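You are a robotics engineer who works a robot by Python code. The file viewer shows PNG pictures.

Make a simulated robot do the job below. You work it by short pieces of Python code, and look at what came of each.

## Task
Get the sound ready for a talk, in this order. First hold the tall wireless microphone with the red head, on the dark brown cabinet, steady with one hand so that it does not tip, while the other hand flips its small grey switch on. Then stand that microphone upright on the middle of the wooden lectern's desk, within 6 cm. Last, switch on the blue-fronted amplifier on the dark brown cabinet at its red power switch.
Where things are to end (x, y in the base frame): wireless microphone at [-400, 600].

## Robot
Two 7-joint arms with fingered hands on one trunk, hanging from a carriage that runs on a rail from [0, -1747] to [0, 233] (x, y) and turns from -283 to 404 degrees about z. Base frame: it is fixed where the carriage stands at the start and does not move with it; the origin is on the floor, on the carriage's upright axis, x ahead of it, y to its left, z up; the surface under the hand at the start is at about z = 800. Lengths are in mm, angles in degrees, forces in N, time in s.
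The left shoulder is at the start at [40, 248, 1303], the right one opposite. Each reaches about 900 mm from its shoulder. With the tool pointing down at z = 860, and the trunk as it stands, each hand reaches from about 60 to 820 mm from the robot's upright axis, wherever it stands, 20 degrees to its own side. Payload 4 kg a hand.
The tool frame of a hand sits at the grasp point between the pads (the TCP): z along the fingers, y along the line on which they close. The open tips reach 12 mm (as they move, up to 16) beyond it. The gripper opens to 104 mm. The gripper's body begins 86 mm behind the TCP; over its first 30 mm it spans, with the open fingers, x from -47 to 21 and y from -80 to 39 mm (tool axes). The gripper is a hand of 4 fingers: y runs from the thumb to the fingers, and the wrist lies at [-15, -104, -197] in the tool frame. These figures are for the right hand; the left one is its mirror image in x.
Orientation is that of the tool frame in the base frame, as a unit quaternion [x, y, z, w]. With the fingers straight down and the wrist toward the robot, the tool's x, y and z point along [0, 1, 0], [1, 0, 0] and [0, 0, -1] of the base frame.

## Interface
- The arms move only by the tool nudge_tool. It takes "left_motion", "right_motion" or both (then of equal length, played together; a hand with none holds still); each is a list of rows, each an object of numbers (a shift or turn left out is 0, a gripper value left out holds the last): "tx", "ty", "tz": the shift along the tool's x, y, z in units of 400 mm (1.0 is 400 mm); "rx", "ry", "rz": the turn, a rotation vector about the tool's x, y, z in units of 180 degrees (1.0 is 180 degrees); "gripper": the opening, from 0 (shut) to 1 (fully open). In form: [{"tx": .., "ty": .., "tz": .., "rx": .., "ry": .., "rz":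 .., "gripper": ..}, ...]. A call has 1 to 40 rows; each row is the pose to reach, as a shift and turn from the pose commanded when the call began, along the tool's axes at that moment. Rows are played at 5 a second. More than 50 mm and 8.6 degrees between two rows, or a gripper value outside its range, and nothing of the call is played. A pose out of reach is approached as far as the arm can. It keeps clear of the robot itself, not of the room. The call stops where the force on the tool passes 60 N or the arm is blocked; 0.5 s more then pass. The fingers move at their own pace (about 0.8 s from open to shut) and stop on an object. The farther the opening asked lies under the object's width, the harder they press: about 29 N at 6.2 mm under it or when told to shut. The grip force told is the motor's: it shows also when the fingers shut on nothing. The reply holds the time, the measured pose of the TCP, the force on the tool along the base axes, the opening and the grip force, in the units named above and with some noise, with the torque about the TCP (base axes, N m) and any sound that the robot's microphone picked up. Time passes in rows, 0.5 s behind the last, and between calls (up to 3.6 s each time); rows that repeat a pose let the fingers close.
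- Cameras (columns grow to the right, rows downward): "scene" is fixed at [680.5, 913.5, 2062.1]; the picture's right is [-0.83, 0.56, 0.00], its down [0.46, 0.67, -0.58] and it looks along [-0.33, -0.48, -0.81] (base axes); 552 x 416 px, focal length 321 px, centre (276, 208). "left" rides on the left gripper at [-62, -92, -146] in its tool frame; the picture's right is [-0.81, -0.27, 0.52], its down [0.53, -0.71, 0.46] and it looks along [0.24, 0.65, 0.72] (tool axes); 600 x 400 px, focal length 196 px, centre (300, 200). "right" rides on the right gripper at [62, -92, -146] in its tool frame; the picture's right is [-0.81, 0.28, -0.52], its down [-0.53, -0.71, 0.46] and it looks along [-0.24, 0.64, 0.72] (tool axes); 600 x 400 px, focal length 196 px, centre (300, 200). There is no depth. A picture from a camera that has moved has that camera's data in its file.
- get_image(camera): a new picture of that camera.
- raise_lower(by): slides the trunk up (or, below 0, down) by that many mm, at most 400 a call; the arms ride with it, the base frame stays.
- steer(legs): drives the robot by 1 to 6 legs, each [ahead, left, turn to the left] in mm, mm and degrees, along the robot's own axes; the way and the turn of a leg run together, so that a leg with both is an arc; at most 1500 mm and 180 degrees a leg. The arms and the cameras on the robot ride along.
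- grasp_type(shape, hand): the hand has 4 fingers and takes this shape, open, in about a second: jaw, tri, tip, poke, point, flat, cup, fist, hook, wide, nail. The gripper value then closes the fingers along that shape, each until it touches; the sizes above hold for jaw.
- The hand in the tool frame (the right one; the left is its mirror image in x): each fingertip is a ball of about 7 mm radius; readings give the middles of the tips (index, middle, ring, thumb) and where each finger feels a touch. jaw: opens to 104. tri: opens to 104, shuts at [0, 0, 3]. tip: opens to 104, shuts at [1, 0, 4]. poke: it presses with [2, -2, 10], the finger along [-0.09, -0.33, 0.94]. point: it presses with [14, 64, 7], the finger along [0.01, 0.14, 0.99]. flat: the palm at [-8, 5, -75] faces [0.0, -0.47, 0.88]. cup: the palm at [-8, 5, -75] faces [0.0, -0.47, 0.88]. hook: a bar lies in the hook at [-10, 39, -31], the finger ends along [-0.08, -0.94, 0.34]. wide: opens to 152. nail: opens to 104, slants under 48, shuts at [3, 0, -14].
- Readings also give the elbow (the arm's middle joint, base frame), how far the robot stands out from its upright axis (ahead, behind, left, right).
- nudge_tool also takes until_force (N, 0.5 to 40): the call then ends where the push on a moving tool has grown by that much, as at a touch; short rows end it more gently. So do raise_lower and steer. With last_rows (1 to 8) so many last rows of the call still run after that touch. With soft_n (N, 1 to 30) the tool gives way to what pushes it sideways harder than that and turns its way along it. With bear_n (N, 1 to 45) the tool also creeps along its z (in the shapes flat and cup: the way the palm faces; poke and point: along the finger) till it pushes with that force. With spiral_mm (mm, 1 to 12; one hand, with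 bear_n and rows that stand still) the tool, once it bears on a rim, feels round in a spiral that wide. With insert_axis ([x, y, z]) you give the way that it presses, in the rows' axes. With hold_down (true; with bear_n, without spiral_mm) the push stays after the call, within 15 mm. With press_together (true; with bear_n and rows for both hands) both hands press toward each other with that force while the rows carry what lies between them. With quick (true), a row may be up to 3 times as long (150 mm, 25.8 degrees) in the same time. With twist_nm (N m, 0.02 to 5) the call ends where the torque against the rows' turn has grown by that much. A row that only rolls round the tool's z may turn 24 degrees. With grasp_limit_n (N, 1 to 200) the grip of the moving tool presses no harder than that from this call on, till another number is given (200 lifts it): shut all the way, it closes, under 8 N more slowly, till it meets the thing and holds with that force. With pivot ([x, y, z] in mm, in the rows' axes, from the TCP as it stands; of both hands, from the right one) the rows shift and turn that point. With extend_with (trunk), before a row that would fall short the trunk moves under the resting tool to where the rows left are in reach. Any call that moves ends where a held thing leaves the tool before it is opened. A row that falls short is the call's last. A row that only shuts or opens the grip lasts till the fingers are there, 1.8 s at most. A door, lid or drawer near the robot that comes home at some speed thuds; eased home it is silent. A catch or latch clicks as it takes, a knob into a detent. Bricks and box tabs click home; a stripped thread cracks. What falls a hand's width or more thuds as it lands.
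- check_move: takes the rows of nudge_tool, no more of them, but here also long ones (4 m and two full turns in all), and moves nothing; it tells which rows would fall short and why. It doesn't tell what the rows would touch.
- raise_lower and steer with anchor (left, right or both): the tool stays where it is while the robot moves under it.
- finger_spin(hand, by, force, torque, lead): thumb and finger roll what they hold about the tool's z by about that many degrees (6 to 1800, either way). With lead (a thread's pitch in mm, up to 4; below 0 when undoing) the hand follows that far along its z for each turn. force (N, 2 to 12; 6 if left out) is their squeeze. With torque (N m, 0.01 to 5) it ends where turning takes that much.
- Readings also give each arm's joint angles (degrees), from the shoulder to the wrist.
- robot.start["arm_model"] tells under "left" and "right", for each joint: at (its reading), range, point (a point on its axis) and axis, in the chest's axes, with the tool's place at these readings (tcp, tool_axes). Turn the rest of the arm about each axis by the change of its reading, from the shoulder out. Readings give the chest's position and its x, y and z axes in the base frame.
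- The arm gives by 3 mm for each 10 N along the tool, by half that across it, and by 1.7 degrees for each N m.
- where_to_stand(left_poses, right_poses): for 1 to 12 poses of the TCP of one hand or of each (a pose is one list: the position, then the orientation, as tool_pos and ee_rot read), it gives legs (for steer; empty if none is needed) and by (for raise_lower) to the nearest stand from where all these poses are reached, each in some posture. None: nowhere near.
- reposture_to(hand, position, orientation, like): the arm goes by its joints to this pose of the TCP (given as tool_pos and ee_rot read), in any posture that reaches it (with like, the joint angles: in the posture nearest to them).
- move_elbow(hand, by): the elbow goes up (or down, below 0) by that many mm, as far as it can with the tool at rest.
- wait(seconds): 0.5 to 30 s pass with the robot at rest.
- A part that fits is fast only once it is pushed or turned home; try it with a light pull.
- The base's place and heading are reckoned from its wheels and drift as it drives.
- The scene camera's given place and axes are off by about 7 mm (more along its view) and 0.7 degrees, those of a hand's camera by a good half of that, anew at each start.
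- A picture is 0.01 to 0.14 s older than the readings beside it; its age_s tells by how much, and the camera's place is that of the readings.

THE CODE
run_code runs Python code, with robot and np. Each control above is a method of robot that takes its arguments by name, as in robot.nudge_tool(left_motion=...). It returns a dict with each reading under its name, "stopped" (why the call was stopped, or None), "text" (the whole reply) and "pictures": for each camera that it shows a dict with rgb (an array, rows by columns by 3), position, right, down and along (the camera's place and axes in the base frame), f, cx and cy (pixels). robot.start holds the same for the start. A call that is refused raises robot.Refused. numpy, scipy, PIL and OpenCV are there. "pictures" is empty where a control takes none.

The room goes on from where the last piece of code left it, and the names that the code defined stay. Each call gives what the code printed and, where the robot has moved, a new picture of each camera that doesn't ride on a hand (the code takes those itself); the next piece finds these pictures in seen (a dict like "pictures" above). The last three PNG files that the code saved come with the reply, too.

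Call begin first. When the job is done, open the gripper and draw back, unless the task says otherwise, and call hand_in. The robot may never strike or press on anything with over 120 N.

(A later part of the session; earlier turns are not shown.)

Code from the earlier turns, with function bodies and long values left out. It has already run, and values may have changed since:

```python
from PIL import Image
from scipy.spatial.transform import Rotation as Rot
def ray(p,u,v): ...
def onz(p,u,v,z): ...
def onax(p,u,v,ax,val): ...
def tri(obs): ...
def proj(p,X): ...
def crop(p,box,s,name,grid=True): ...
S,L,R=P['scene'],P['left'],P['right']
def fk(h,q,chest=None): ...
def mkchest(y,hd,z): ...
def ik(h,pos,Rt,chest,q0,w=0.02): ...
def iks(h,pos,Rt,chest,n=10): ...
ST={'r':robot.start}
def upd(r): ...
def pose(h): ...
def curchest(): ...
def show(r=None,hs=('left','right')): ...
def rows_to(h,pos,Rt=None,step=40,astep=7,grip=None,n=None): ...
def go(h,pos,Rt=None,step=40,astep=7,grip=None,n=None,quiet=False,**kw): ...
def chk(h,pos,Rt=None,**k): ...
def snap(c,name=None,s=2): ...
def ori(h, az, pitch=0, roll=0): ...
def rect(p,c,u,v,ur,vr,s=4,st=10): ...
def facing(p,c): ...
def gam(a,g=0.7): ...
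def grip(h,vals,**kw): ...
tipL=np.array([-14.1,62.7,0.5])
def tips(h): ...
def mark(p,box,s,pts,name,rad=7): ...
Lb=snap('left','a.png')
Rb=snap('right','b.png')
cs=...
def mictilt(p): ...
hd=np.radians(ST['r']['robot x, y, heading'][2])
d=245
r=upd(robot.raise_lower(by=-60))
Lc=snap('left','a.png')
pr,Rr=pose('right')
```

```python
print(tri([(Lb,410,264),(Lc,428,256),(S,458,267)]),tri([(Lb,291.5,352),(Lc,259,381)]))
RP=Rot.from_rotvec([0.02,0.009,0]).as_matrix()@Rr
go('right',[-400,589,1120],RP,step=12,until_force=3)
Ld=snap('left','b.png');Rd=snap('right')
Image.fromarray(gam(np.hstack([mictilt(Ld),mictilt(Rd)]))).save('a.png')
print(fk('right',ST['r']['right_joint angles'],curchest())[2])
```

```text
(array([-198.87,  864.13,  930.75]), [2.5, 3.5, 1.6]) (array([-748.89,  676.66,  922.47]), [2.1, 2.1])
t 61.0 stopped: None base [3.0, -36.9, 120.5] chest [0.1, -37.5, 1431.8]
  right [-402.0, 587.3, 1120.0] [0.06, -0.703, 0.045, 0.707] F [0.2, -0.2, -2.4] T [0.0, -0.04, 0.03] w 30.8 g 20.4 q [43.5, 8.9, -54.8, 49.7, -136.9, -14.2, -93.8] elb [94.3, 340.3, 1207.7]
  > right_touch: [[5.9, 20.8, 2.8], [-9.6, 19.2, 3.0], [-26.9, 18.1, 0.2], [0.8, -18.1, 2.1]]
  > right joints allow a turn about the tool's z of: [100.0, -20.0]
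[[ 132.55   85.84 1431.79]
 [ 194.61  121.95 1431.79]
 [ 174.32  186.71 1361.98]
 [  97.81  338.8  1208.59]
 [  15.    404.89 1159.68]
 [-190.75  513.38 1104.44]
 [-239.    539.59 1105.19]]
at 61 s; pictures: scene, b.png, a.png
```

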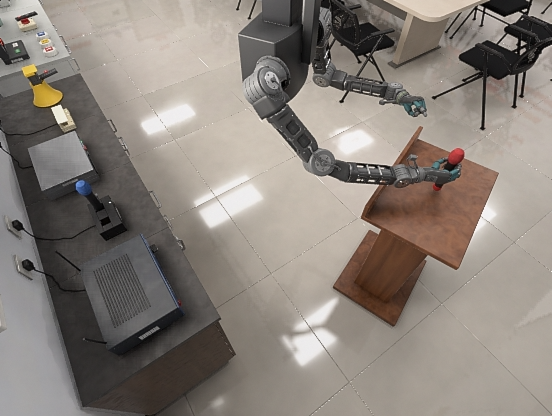

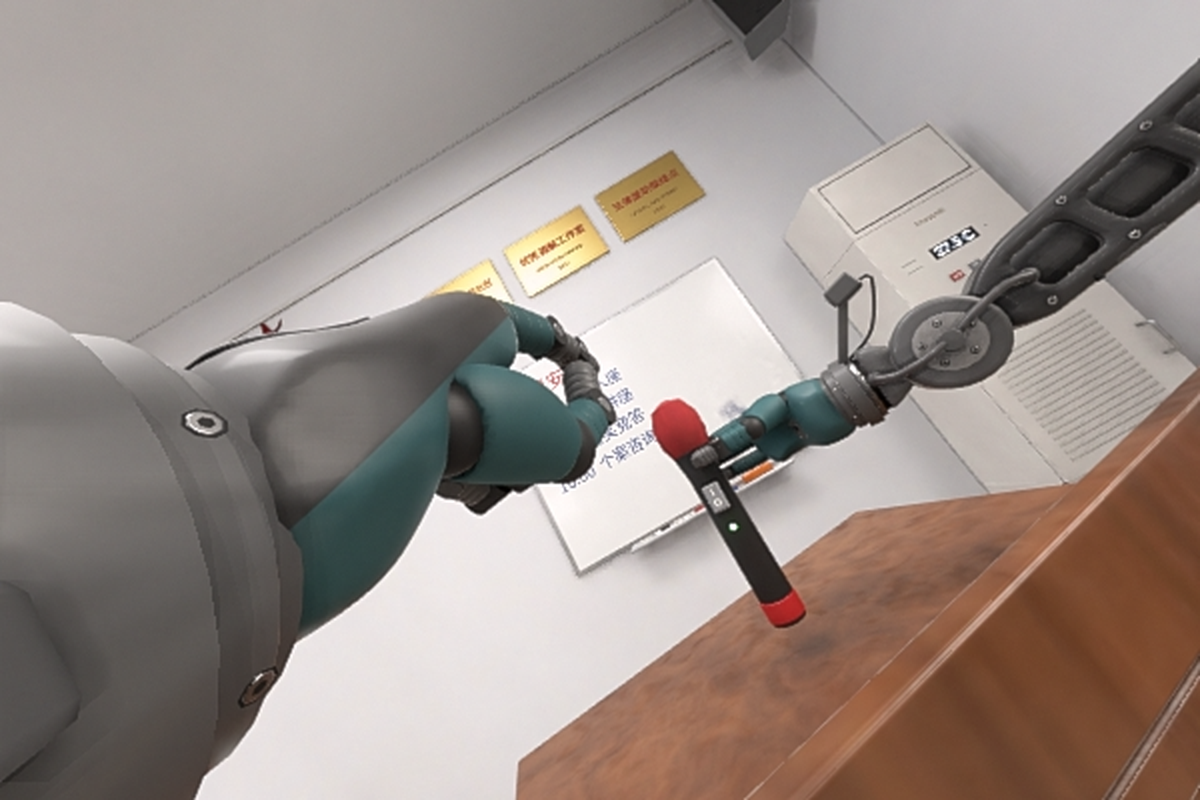

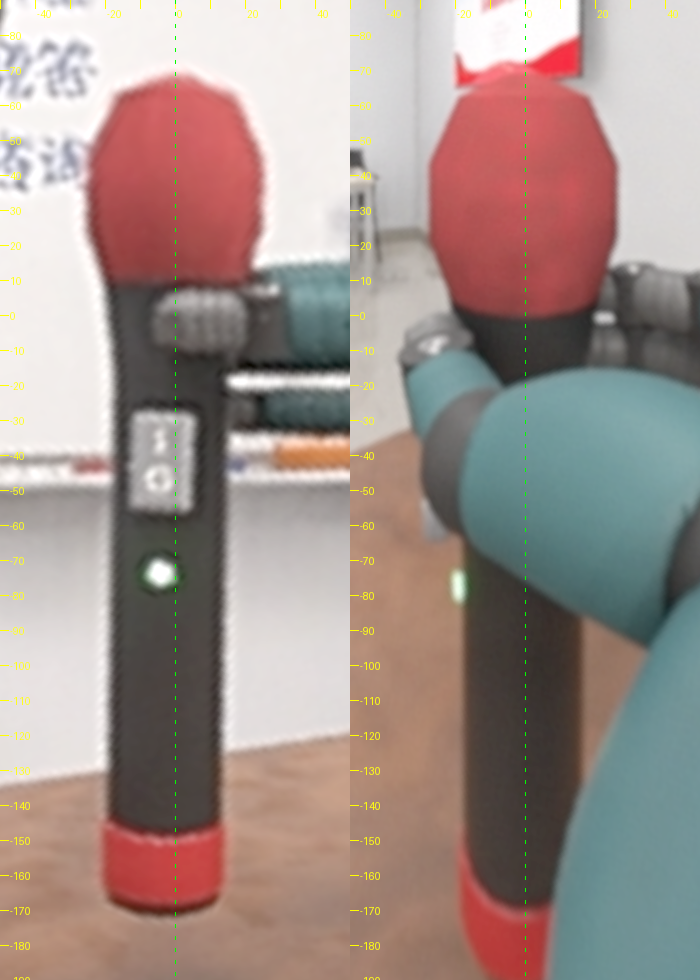

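```python
pr,Rr=pose('right')
go('right',pr+[0,2,-12],Rot.from_rotvec([0,-0.011,0]).as_matrix()@Rr,step=4,until_force=2.5)
pr,Rr=pose('right')
r=go('right',pr+[0,0,-28],Rr,step=1.0,until_force=2.5)
r=upd(robot.wait(seconds=1));show(r,('right',))
Le=snap('left','b.png');Re=snap('right')
Image.fromarray(gam(np.hstack([mictilt(Le),mictilt(Re)]))).save('a.png')
```

```text
t 62.2 stopped: None base [3.0, -36.9, 120.5] chest [0.1, -37.4, 1431.8]
  right [-399.8, 590.1, 1108.6] [-0.057, 0.707, -0.046, -0.704] F [0.0, -0.5, -3.2] T [-0.02, 0.0, 0.0] w 30.8 g 20.0 q [44.8, 8.2, -57.3, 46.1, -137.0, -16.2, -91.4] elb [93.8, 340.0, 1210.5]
  > right_touch: [[6.0, 21.3, 2.5], [-9.9, 19.5, 2.6], [-27.5, 17.8, 0.5], [1.2, -18.0, 2.1]]
  > right joints allow a turn about the tool's z of: [100.0, -20.0]
t 67.4 stopped: stopped in row 23 (right hand): the force on the tool changed by as much as was asked; the commanded pose now lies on the row's line, as far along as the tool got base [3.0, -36.9, 120.5] chest [-0.0, -36.7, 1431.0]
  right [-401.0, 590.6, 1088.8] [-0.057, 0.707, -0.046, -0.704] F [-0.8, 0.3, 0.0] T [0.04, 0.03, -0.01] w 31.0 g 20.1 q [46.7, 6.7, -62.8, 39.9, -134.4, -21.0, -89.6] elb [80.7, 343.1, 1217.1]
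  > right_touch: [[5.7, 21.0, 4.3], [-9.8, 18.4, 2.6], [-27.2, 18.4, 0.5], [1.0, -18.3, 1.5]]
  > right joints allow a turn about the tool's z of: [90.0, -10.0]
  > stopped in row 23 (right hand): the force on the tool changed by as much as was asked; the commanded pose now lies on the row's line, as far along as the tool got
t 68.4 stopped: None base [3.0, -36.9, 120.5] chest [-0.0, -36.7, 1431.0]
  right [-401.1, 590.3, 1088.7] [-0.058, 0.707, -0.045, -0.704] F [-0.4, 0.6, -2.3] T [0.03, 0.01, 0.01] w 31.0 g 20.1 q [46.7, 6.6, -62.9, 39.8, -134.4, -21.2, -89.5] elb [79.1, 337.9, 1218.4]
  > left_mean force: [-0.07, 0.12, 0.3]
  > right_mean force: [-0.49, 0.52, -0.72]
  > right_touch: [[6.0, 20.6, 3.8], [-9.4, 18.6, 3.5], [-27.1, 17.6, -1.1], [1.2, -18.2, 1.8]]
at 68 s; pictures: scene, b.png, a.png
```

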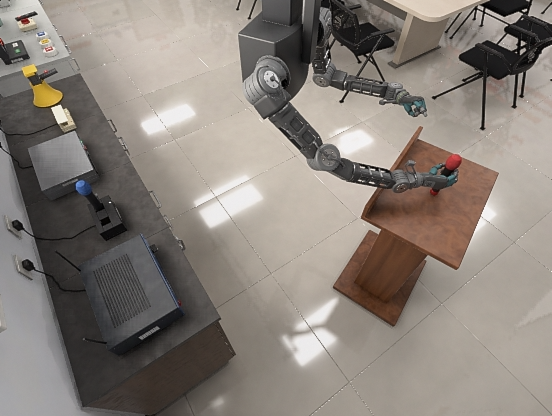

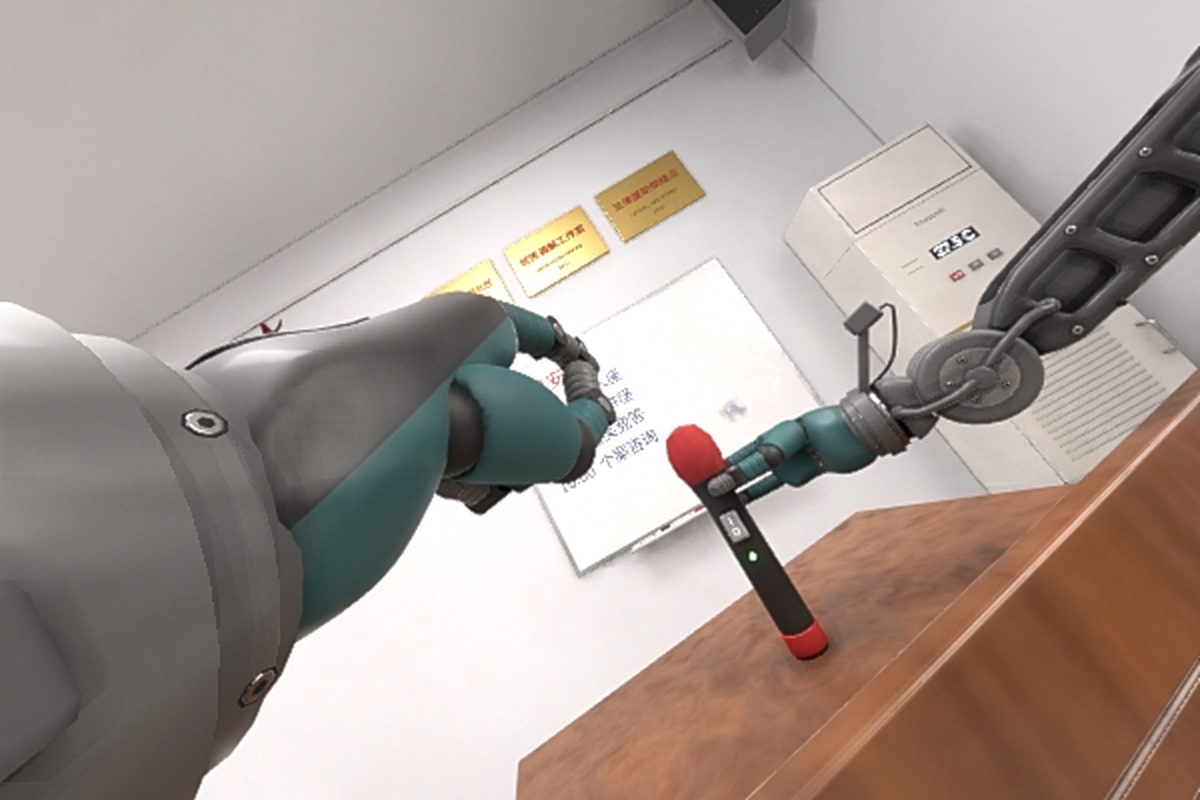

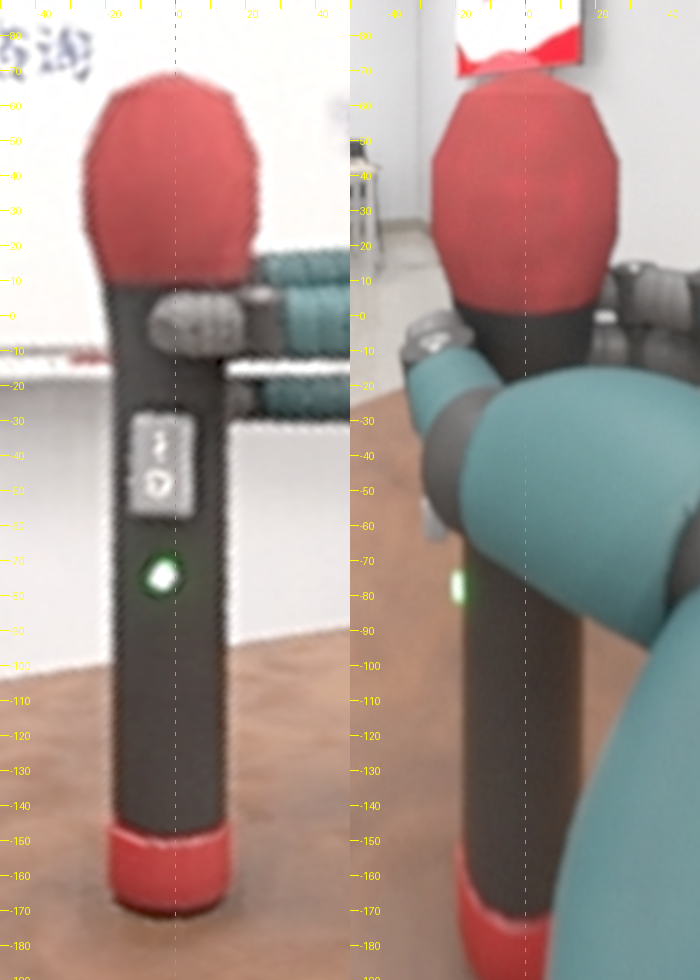

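```python
pr,Rr=pose('right')
go('right',pr+[0,0,-0.3],Rr,n=2)
grip('right',[0,0,0],grasp_limit_n=5)
grip('right',[0.33,0.36,0.39,0.43,0.48,0.55,0.65,0.75,0.85,0.85])
r=upd(robot.wait(seconds=1.5));show(r,('right',))
Lf=snap('left','b.png');Rf=snap('right')
Image.fromarray(gam(np.hstack([mictilt(Lf),mictilt(Rf)]))).save('a.png')
```

```text
t 68.8 stopped: None base [3.0, -36.9, 120.5] chest [-0.0, -36.7, 1431.0]
  right [-401.1, 590.3, 1088.7] [-0.058, 0.707, -0.045, -0.704] F [0.1, -0.4, -0.5] T [0.01, 0.04, -0.02] w 31.0 g 20.5 q [46.7, 6.6, -62.9, 39.8, -134.4, -21.2, -89.5] elb [79.1, 337.9, 1218.4]
  > right_touch: [[6.3, 20.4, 4.5], [-10.3, 19.0, 3.7], [-27.0, 17.6, -0.6], [0.8, -16.5, 1.8]]
  > right joints allow a turn about the tool's z of: [90.0, -10.0]
t 69.9 stopped: None base [3.0, -36.9, 120.5] chest [-0.0, -36.7, 1431.0]
  right [-401.2, 590.4, 1088.8] [-0.056, 0.706, -0.048, -0.704] F [-0.6, -0.5, 0.0] T [0.0, 0.0, 0.0] w 33.0 g 5.5 q [46.7, 6.7, -62.8, 39.9, -134.4, -21.0, -89.5] elb [79.1, 337.9, 1218.4]
  > left_mean force: [-0.09, 0.01, -0.33]
  > right_mean force: [-0.12, 0.01, -0.34]
  > right_touch: [[5.6, 21.0, 3.4], -, [-27.0, 17.8, -0.2], [0.3, -17.8, 2.1]]
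  > right joints allow a turn about the tool's z of: [90.0, -10.0]
[[5.9, 24.7, 4.0], [-12.6, 24.6, 4.0], [-26.6, 22.9, 0.2], [-0.3, -24.4, 2.9]]
t 73.4 stopped: None base [3.0, -36.9, 120.5] chest [0.1, -36.7, 1431.0]
  right [-401.0, 590.4, 1088.7] [-0.057, 0.707, -0.047, -0.703] F [-1.1, 0.0, -0.6] T [0.0, 0.02, 0.01] w 90.0 g 0.0 q [46.7, 6.7, -62.8, 39.9, -134.4, -21.0, -89.5] elb [79.1, 337.9, 1218.4]
  > left_mean force: [-0.05, -0.07, -0.05]
  > right_mean force: [0.0, -0.13, -0.03]
  > right joints allow a turn about the tool's z of: [90.0, -10.0]
[[6.1, 51.9, 4.2], [-10.4, 50.8, 4.0], [-28.3, 52.5, -0.5], [0.3, -51.6, 3.3]]
t 74.9 stopped: None base [3.0, -36.9, 120.5] chest [0.1, -36.7, 1431.0]
  right [-401.0, 590.4, 1088.7] [-0.057, 0.707, -0.047, -0.703] F [-0.3, -0.2, -0.5] T [0.01, -0.01, 0.02] w 90.0 g 0.0 q [46.7, 6.7, -62.8, 39.9, -134.4, -21.0, -89.5] elb [79.1, 337.9, 1218.4]
  > left_mean force: [0.12, -0.14, -0.15]
  > right_mean force: [0.01, 0.11, 0.07]
at 75 s; pictures: scene, b.png, a.png
```

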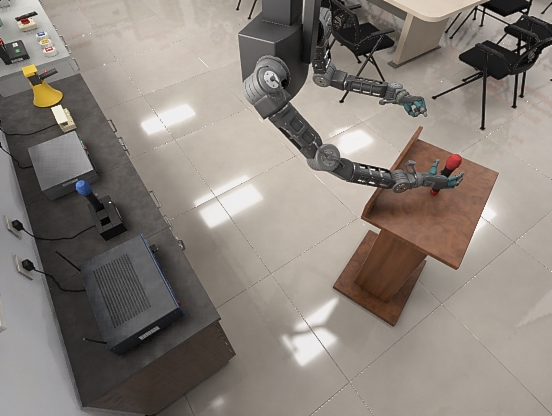

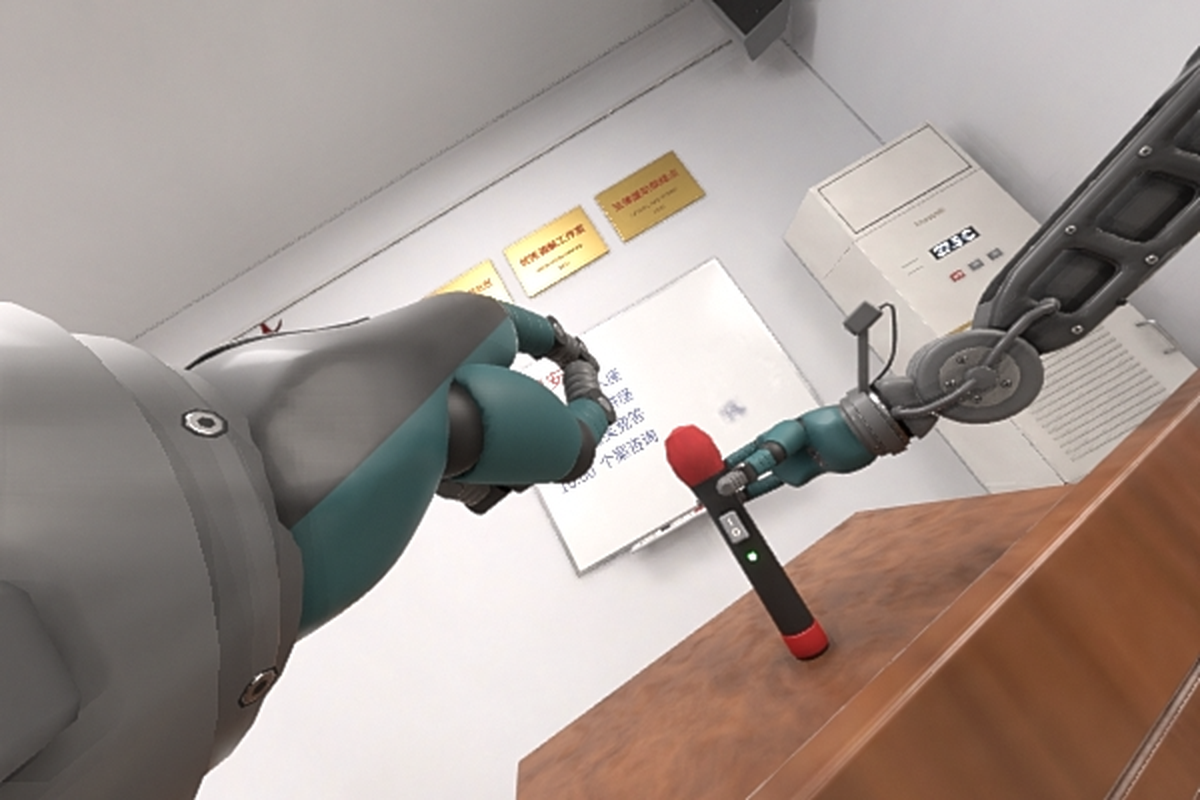

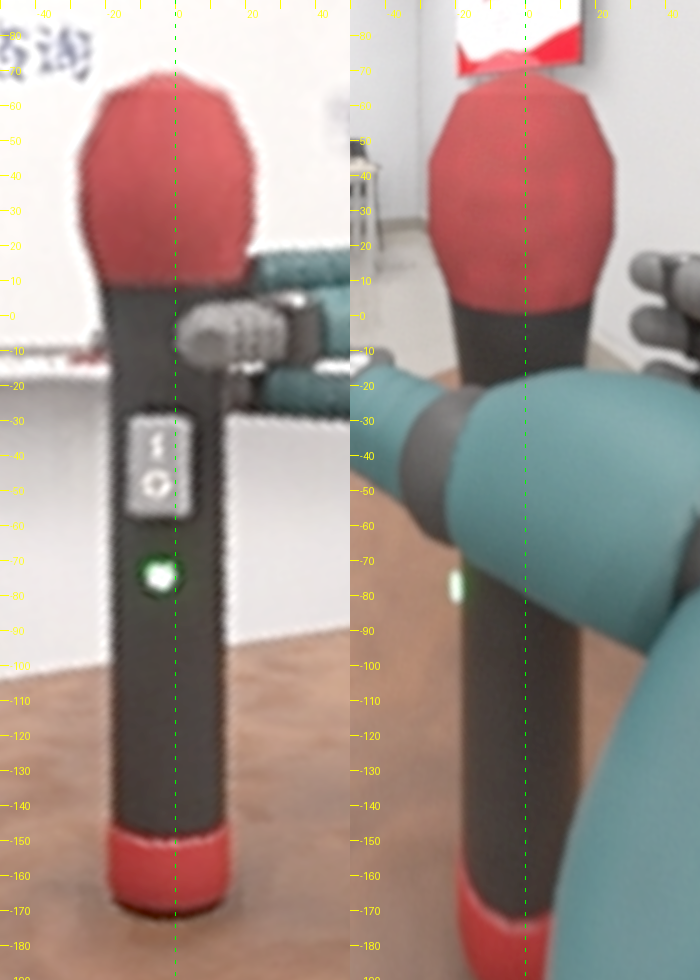

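```python
pr,Rr=pose('right')
go('right',pr-Rr[:,2]*55+[0,0,15],Rr,step=8,until_force=3)
go('right',pr-Rr[:,2]*130+[0,0,100],Rr,step=20)
r=upd(robot.raise_lower(by=50));show(r)
hd=np.radians(ST['r']['robot x, y, heading'][2]);d=-200
r=upd(robot.steer(legs=[[d*np.sin(hd),d*np.cos(hd),0]]));show(r)
Lg=snap('left','a.png');Sg=snap('scene')
crop(Sg,(350,110,510,280),6,'b.png')
```

```text
t 77.6 stopped: None base [2.9, -36.9, 120.5] chest [0.2, -36.7, 1431.0]
  right [-346.6, 599.3, 1104.7] [-0.057, 0.708, -0.047, -0.703] F [0.8, -0.4, 0.6] T [0.0, -0.03, 0.0] w 90.0 g 0.1 q [40.7, 18.2, -57.8, 57.6, -132.2, -15.4, -94.0] elb [148.7, 350.2, 1203.2]
  > right joints allow a turn about the tool's z of: [110.0, -30.0]
t 79.3 stopped: None base [3.0, -36.9, 120.5] chest [-0.1, -36.8, 1431.0]
  right [-271.5, 607.0, 1187.1] [-0.056, 0.707, -0.048, -0.704] F [-0.1, -0.7, 0.0] T [-0.02, 0.01, -0.01] w 90.0 g 0.0 q [32.2, 31.2, -43.6, 82.8, -128.7, -0.7, -98.9] elb [235.9, 346.6, 1198.0]
  > right joints allow a turn about the tool's z of: [140.0, -80.0]
t 80.5 stopped: None base [3.0, -36.9, 120.5] chest [-0.6, -36.9, 1481.1]
  left [-467.7, 351.4, 1185.1] [0.095, 0.846, 0.521, 0.06] F [0.3, -0.2, -0.7] T [-0.06, -0.02, -0.04] w 0.0 g 0.1 q [-0.9, 22.4, 0.3, 96.0, 122.5, -41.1, -94.3] elb [-354.4, -165.4, 1181.6]
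  right [-271.4, 608.5, 1238.4] [-0.057, 0.707, -0.046, -0.704] F [-0.1, 0.2, 0.4] T [-0.03, 0.0, -0.01] w 90.0 g 0.0 q [32.3, 31.3, -43.7, 82.7, -130.8, -0.7, -96.6] elb [238.4, 346.1, 1247.0]
t 82.4 stopped: None base [2.1, -237.1, 120.3] chest [-0.7, -234.9, 1480.4]
  left [-466.8, 151.6, 1185.3] [0.095, 0.846, 0.521, 0.06] F [-0.6, 0.3, 0.3] T [0.01, 0.04, -0.01] w 0.0 g 0.2 q [-0.9, 22.4, 0.3, 96.0, 122.5, -41.1, -94.2] elb [-353.6, -364.4, 1179.0]
  right [-272.1, 407.0, 1238.7] [-0.058, 0.707, -0.046, -0.704] F [1.2, 0.2, -0.1] T [0.01, -0.04, 0.04] w 90.0 g 0.1 q [32.5, 31.4, -43.9, 82.6, -130.8, -1.0, -96.6] elb [237.8, 146.9, 1247.7]
at 82 s; pictures: scene, a.png, b.png
```

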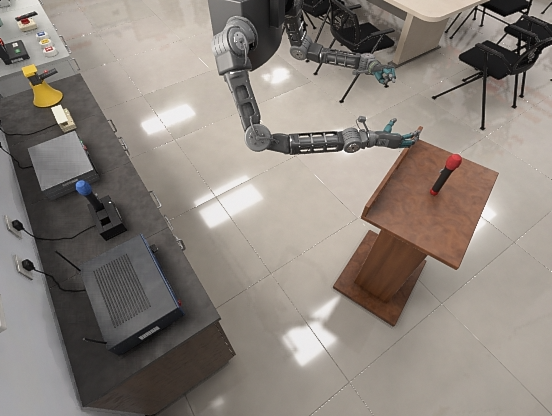

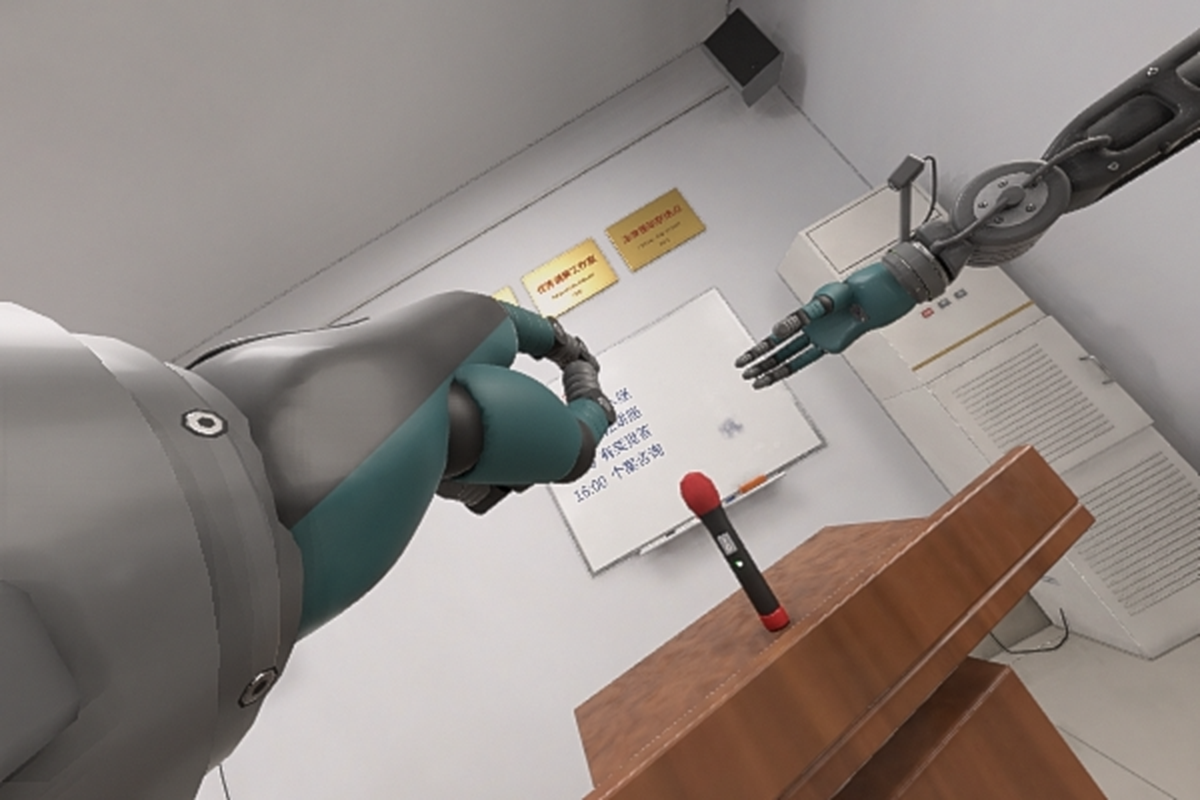

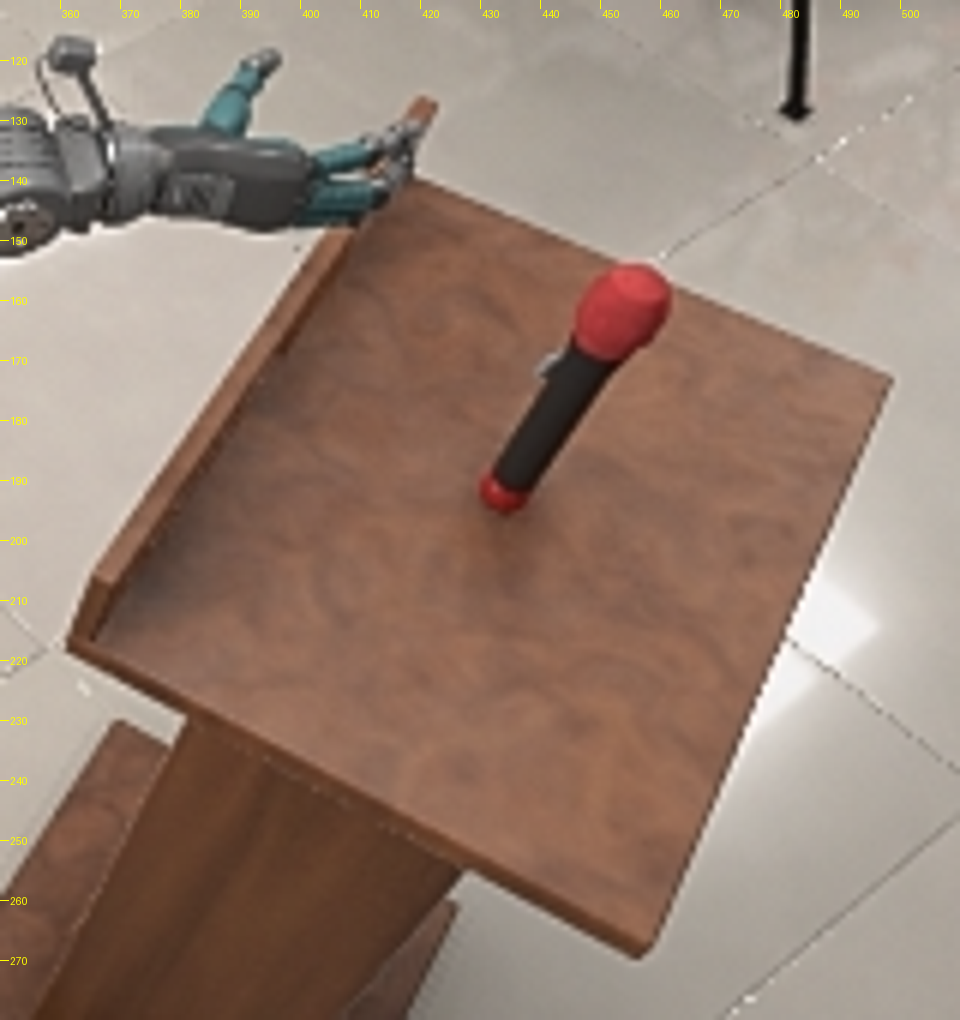

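```python
c=[onz(Sg,*uv,925) for uv in [(361.5,216.5),(458,267.5),(498.5,173),(414,138)]]
print('desk centre',np.mean(c,0),'mic foot',onz(Sg,433.8,192.3,932))
r=upd(robot.steer(legs=[[0,0,-ST['r']['robot x, y, heading'][2]]]));show(r)
r=upd(robot.steer(legs=[[0,260,0]]));show(r)
Lh=snap('left','a.png');Rh=snap('right','b.png')
RA=ori('left',0,35,90)
for z0 in (1250,1300,1350):
    print(z0)
    for X in (600,750):
        print('   ',ik('left',np.array([X,372,875.])-RA@tipL,RA,mkchest(25,0,z0),np.array(ST['r']['left_joint angles'])))
```

```text
desk centre [-410.02  568.39  925.  ] mic foot [-411.16  567.87  932.  ]
t 87.6 stopped: None base [-1.6, -238.2, 0.5] chest [-0.7, -235.2, 1480.4]
  left [570.6, -28.0, 1185.0] [0.781, 0.34, 0.208, 0.481] F [0.4, 0.4, -0.6] T [-0.03, 0.01, 0.02] w 0.0 g 0.1 q [-0.9, 22.5, 0.3, 96.1, 122.5, -41.1, -94.2] elb [63.2, 133.8, 1180.1]
  right [693.6, -325.2, 1237.9] [0.583, 0.403, 0.587, -0.391] F [-0.1, -0.7, -0.4] T [-0.02, 0.0, 0.0] w 90.0 g 0.0 q [32.5, 31.4, -44.0, 82.6, -130.8, -1.0, -96.6] elb [216.3, -636.2, 1250.5]
t 89.8 stopped: None base [0.5, 25.8, 0.3] chest [-0.2, 22.5, 1479.1]
  left [569.9, 233.1, 1185.1] [0.781, 0.341, 0.208, 0.48] F [-0.9, 0.4, -0.2] T [0.06, 0.04, 0.0] w 0.0 g 0.0 q [-0.9, 22.4, 0.3, 96.0, 122.5, -41.1, -94.2] elb [64.2, 392.5, 1180.6]
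  right [693.5, -64.6, 1239.6] [0.583, 0.403, 0.587, -0.391] F [-0.2, -0.1, 0.0] T [0.0, -0.01, -0.02] w 90.0 g 0.1 q [32.5, 31.4, -43.9, 82.6, -130.8, -1.0, -96.6] elb [212.8, -378.2, 1250.8]
1250
    (array([  -8.42,   -1.65,   21.09,   91.51,  113.62,  -23.06, -113.04]), np.float64(0.0015751951187207213), np.float64(21.353387818471607))
    (array([  20.47,   -2.09,   27.36,   60.1 ,  109.2 ,  -26.8 , -122.54]), np.float64(0.0015326277674738201), np.float64(20.911560926560362))
1300
    (array([  -3.96,   -5.5 ,   26.83,   80.6 ,  118.29,  -31.33, -124.67]), np.float64(0.0016322747451388844), np.float64(17.504540658572722))
    (array([  26.62,   -2.26,   36.7 ,   44.2 ,  114.32,  -35.58, -138.18]), np.float64(0.00333380276550681), np.float64(20.735485371771063))
1350
    (array([   2.23,   -7.72,   34.63,   67.39,  118.85,  -40.42, -133.76]), np.float64(0.0015848449249820065), np.float64(15.284917962663755))
    (array([  38.09,    7.25,   39.97,   10.48,  128.36,  -46.81, -160.99]), np.float64(5.605970802632854), np.float64(8.476639597212184))
at 90 s; pictures: scene, a.png, b.png
```

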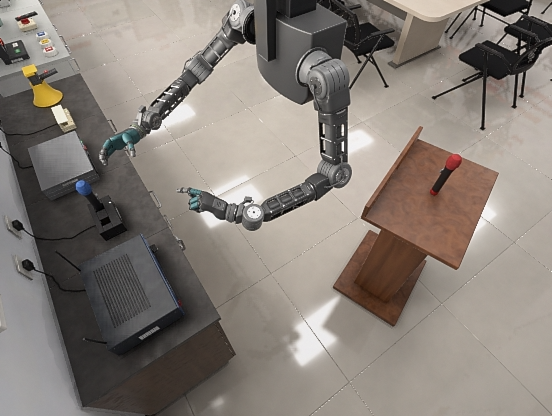

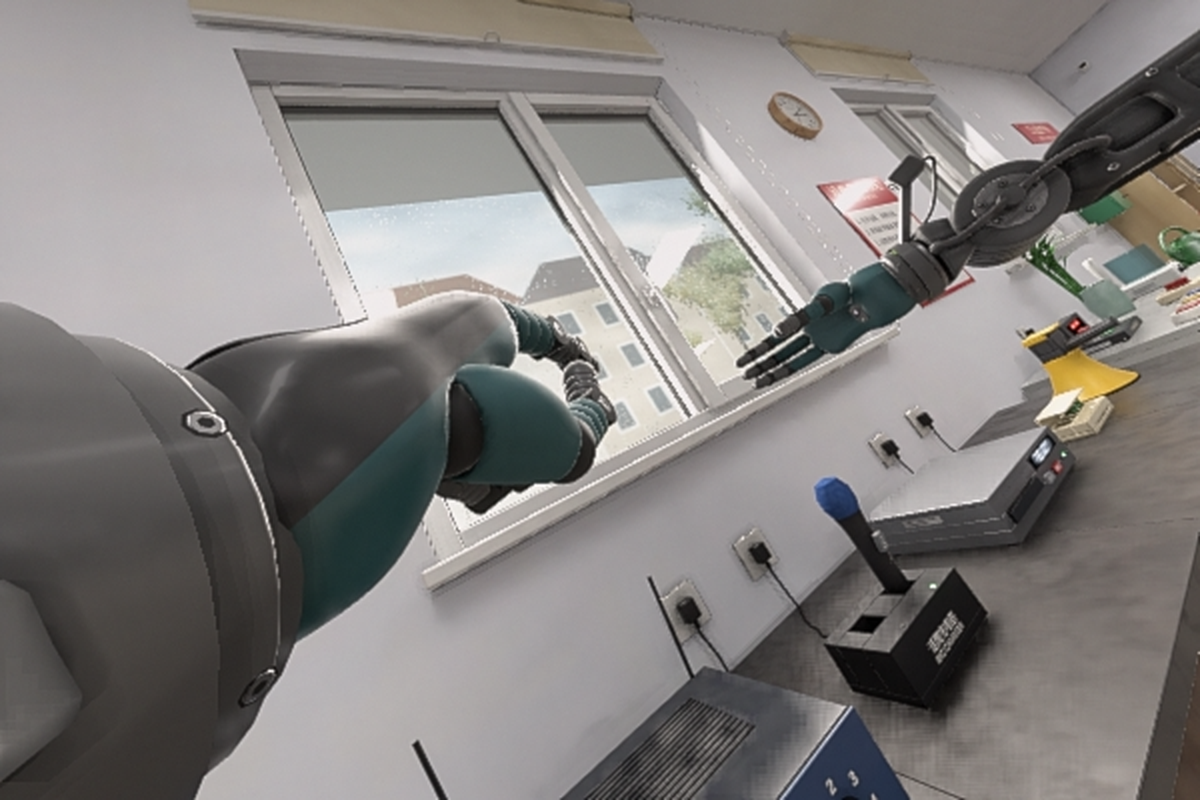

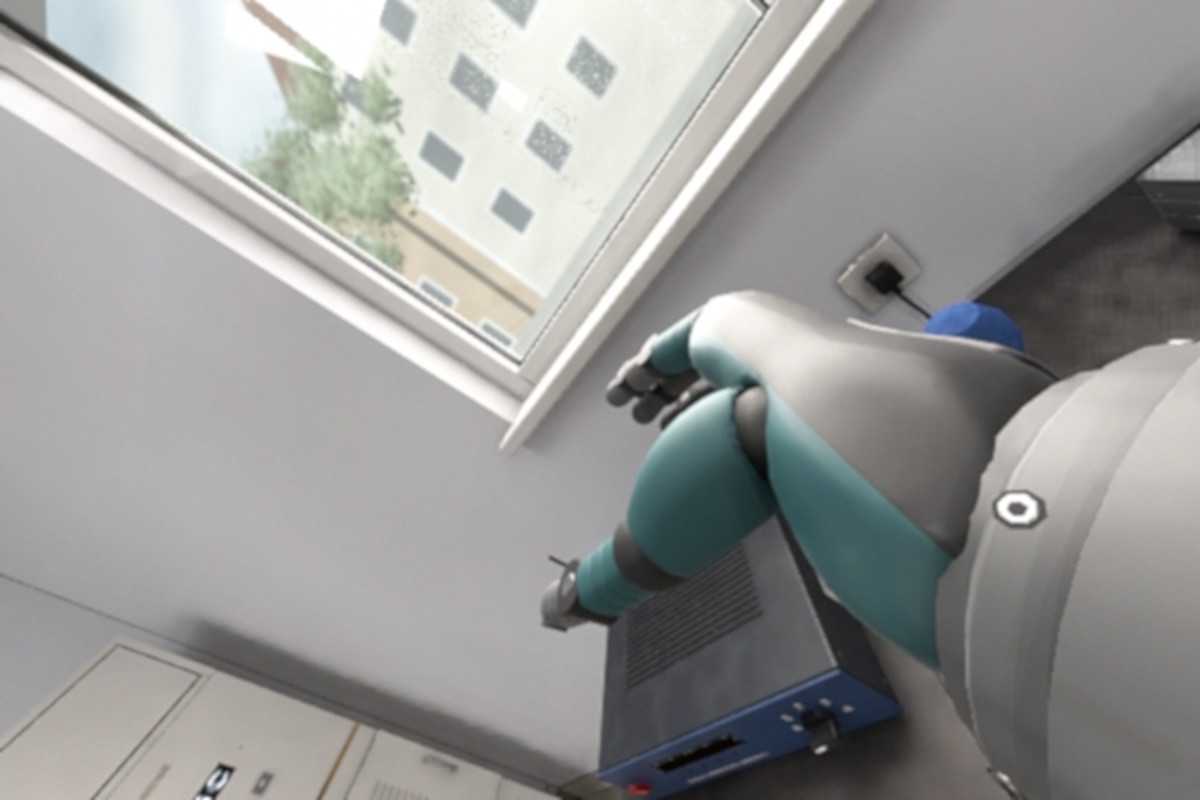

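```python
pr,Rr=pose('right')
go('right',pr+[-70,-20,40],Rr,step=30)
go('left',np.array([625,372,885+220.])-RA@tipL,RA,step=25,astep=6)
```

```text
t 90.8 stopped: None base [3.0, 21.1, 0.0] chest [-0.1, 23.0, 1479.1]
  right [623.7, -84.8, 1278.1] [0.584, 0.404, 0.587, -0.39] F [-0.4, 0.2, 0.5] T [0.01, 0.01, -0.01] w 90.0 g 0.0 q [15.4, 32.5, -26.1, 103.6, -136.6, 11.5, -97.9] elb [142.3, -386.2, 1215.4]
  > right joints allow a turn about the tool's z of: [340.0, -140.0]
t 93.7 stopped: None base [3.0, 21.1, 0.0] chest [-0.2, 22.9, 1479.2]
  left [588.1, 382.7, 1052.3] [0.627, 0.627, 0.326, 0.328] F [0.2, -0.8, 0.3] T [-0.01, 0.06, 0.02] w 0.0 g 0.1 q [-4.9, 0.6, 18.7, 87.1, 118.0, -21.3, -116.6] elb [42.7, 283.2, 1156.5]
  > left joints allow a turn about the tool's z of: [310.0, -30.0]
at 94 s; pictures: scene
```

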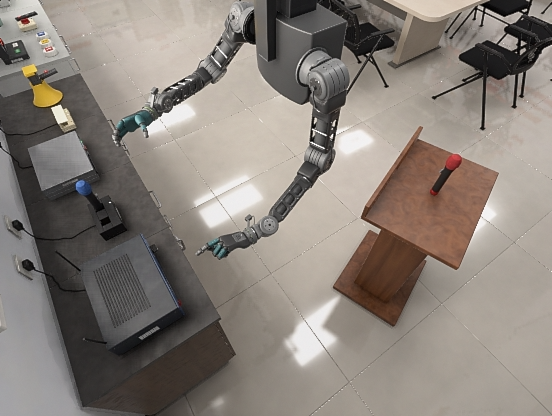

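```python
r=upd(robot.raise_lower(by=-120));show(r,('left',))
A1=snap('left')
r=upd(robot.raise_lower(by=-100));show(r)
A2=snap('left','a.png');B2=snap('right','b.png')
AS=np.array([755,372,870.])
ims=[rect(p,[755,372,0],[0,-1,0],[0,0,1],(-50,50),(800,930),5) for p in (A1,A2,B2)]
Image.fromarray(gam(np.hstack(ims))).save('c.png')
```

```text
t 95.7 stopped: None base [3.0, 21.1, 0.0] chest [0.7, 22.0, 1360.3]
  left [587.2, 381.8, 933.0] [0.627, 0.627, 0.326, 0.328] F [-0.1, 0.7, -0.4] T [0.01, 0.05, 0.03] w 0.0 g 0.1 q [-5.3, 1.7, 17.5, 87.3, 120.4, -20.3, -117.8] elb [39.2, 291.2, 1034.7]
t 97.5 stopped: None base [3.0, 21.1, 0.0] chest [-0.1, 22.9, 1259.5]
  left [586.8, 383.4, 833.2] [0.627, 0.627, 0.326, 0.328] F [0.2, 0.3, 0.2] T [0.03, 0.0, -0.01] w 0.0 g 0.1 q [-5.4, 1.7, 17.6, 87.5, 120.0, -20.2, -117.5] elb [37.0, 288.9, 931.6]
  right [625.5, -85.2, 1059.1] [0.583, 0.404, 0.587, -0.391] F [1.9, 0.3, 0.4] T [0.01, 0.02, 0.01] w 90.0 g 0.1 q [15.8, 32.7, -26.4, 103.4, -136.5, 11.3, -97.5] elb [142.7, -390.8, 997.6]
at 98 s; pictures: scene, a.png, b.png, c.png
```

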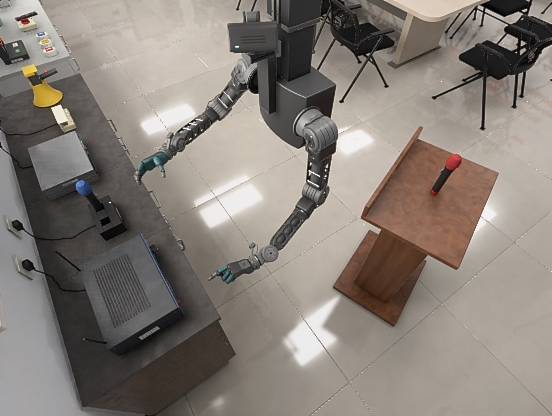

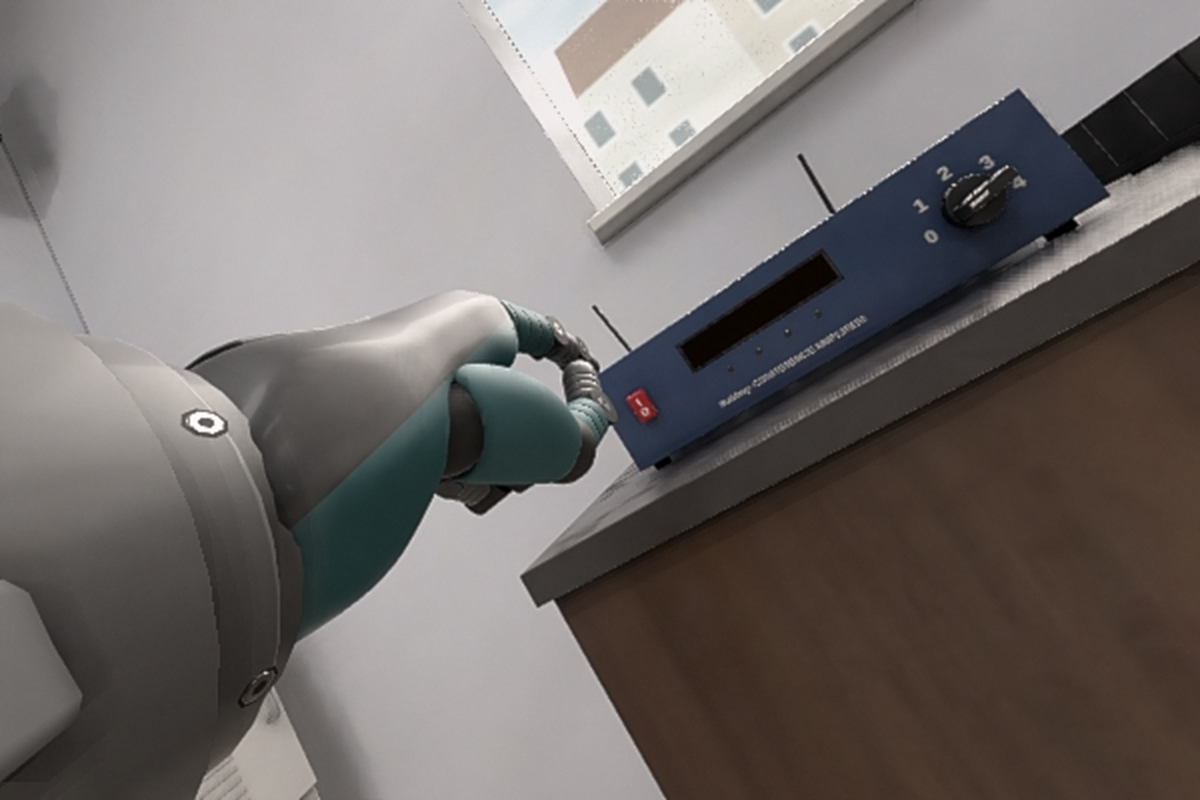

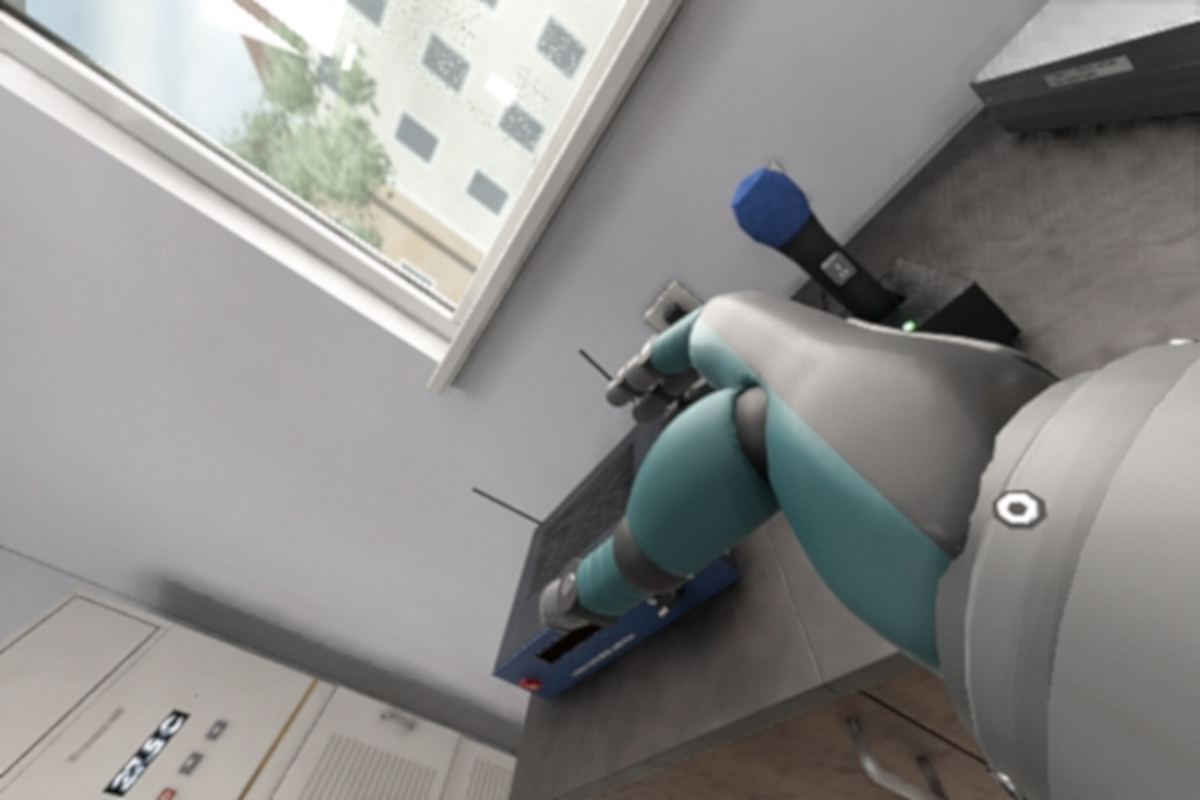

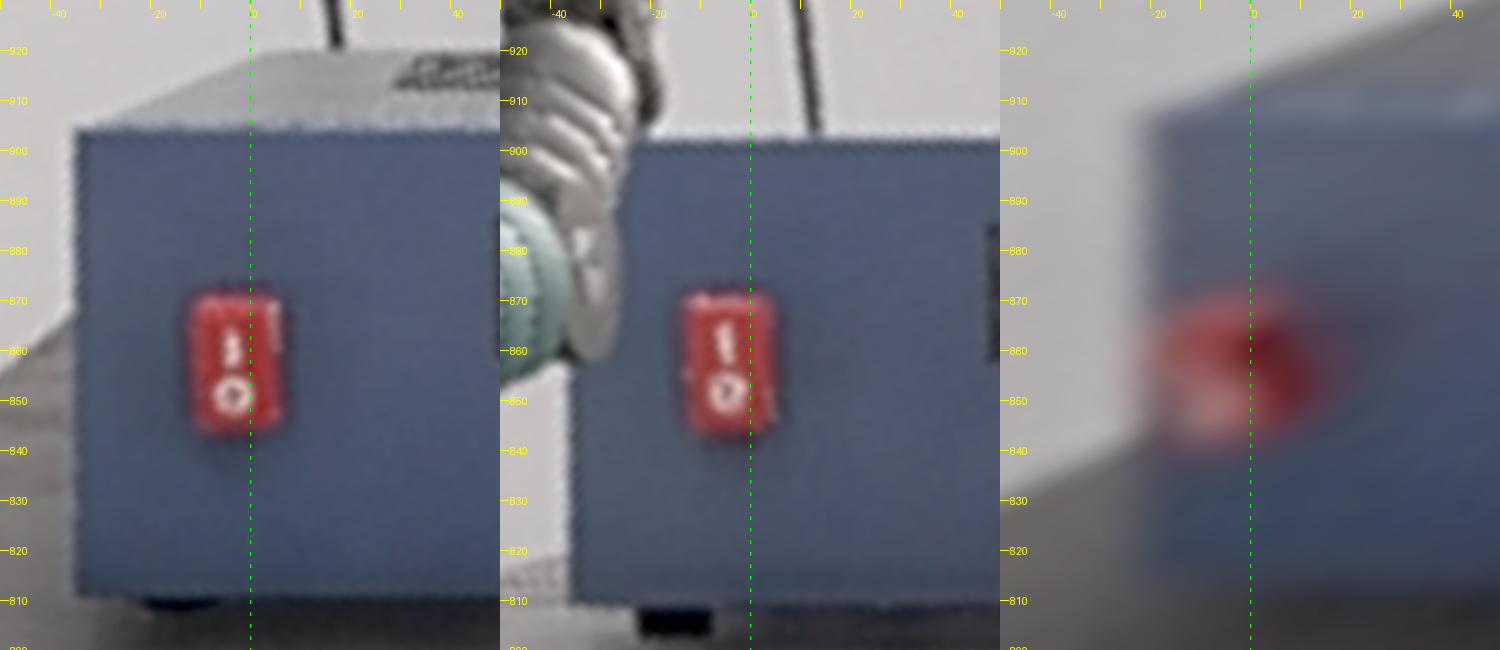

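```python
RA=ori('left',0,37,90);AS=np.array([753,376,865.])
go('left',AS+[-80,0,3]-RA@tipL,RA,step=15,until_force=3)
A3=snap('left')
go('left',AS+[-32,0,0]-RA@tipL,RA,step=10,until_force=3)
A4=snap('left','b.png');tl=tips('left');print(tl)
ims=[rect(p,[753,376,0],[0,-1,0],[0,0,1],(-50,50),(800,930),5) for p in (A3,A4)]
Image.fromarray(gam(np.hstack(ims))).save('c.png')
mark(A4,(265,145,345,225),11,[tl[0],tl[3],AS],'a.png')
```

```text
t 100.0 stopped: None base [3.0, 21.1, 0.0] chest [-0.0, 22.9, 1259.5]
  left [635.1, 390.1, 818.9] [0.633, 0.633, 0.314, 0.316] F [0.4, 0.2, 0.1] T [0.0, 0.0, 0.02] w 0.0 g 0.0 q [3.7, 3.5, 16.8, 76.6, 117.9, -19.7, -116.9] elb [89.8, 298.2, 940.1]
  > left joints allow a turn about the tool's z of: [310.0, -30.0]
t 102.3 stopped: None base [3.0, 21.1, 0.0] chest [-0.0, 23.0, 1259.5]
  left [683.7, 389.7, 815.1] [0.633, 0.633, 0.314, 0.316] F [-0.1, -0.9, 0.7] T [-0.01, 0.0, 0.06] w 0.0 g 0.1 q [13.6, 2.3, 19.5, 64.8, 117.5, -22.4, -121.8] elb [142.9, 294.4, 952.2]
  > left joints allow a turn about the tool's z of: [310.0, -30.0]
[[720.73 376.38 864.47]
 [634.22 397.73 843.47]
 [627.91 414.65 845.83]
 [681.41 371.91 856.59]]
at 102 s; pictures: scene, b.png, c.png, a.png
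```

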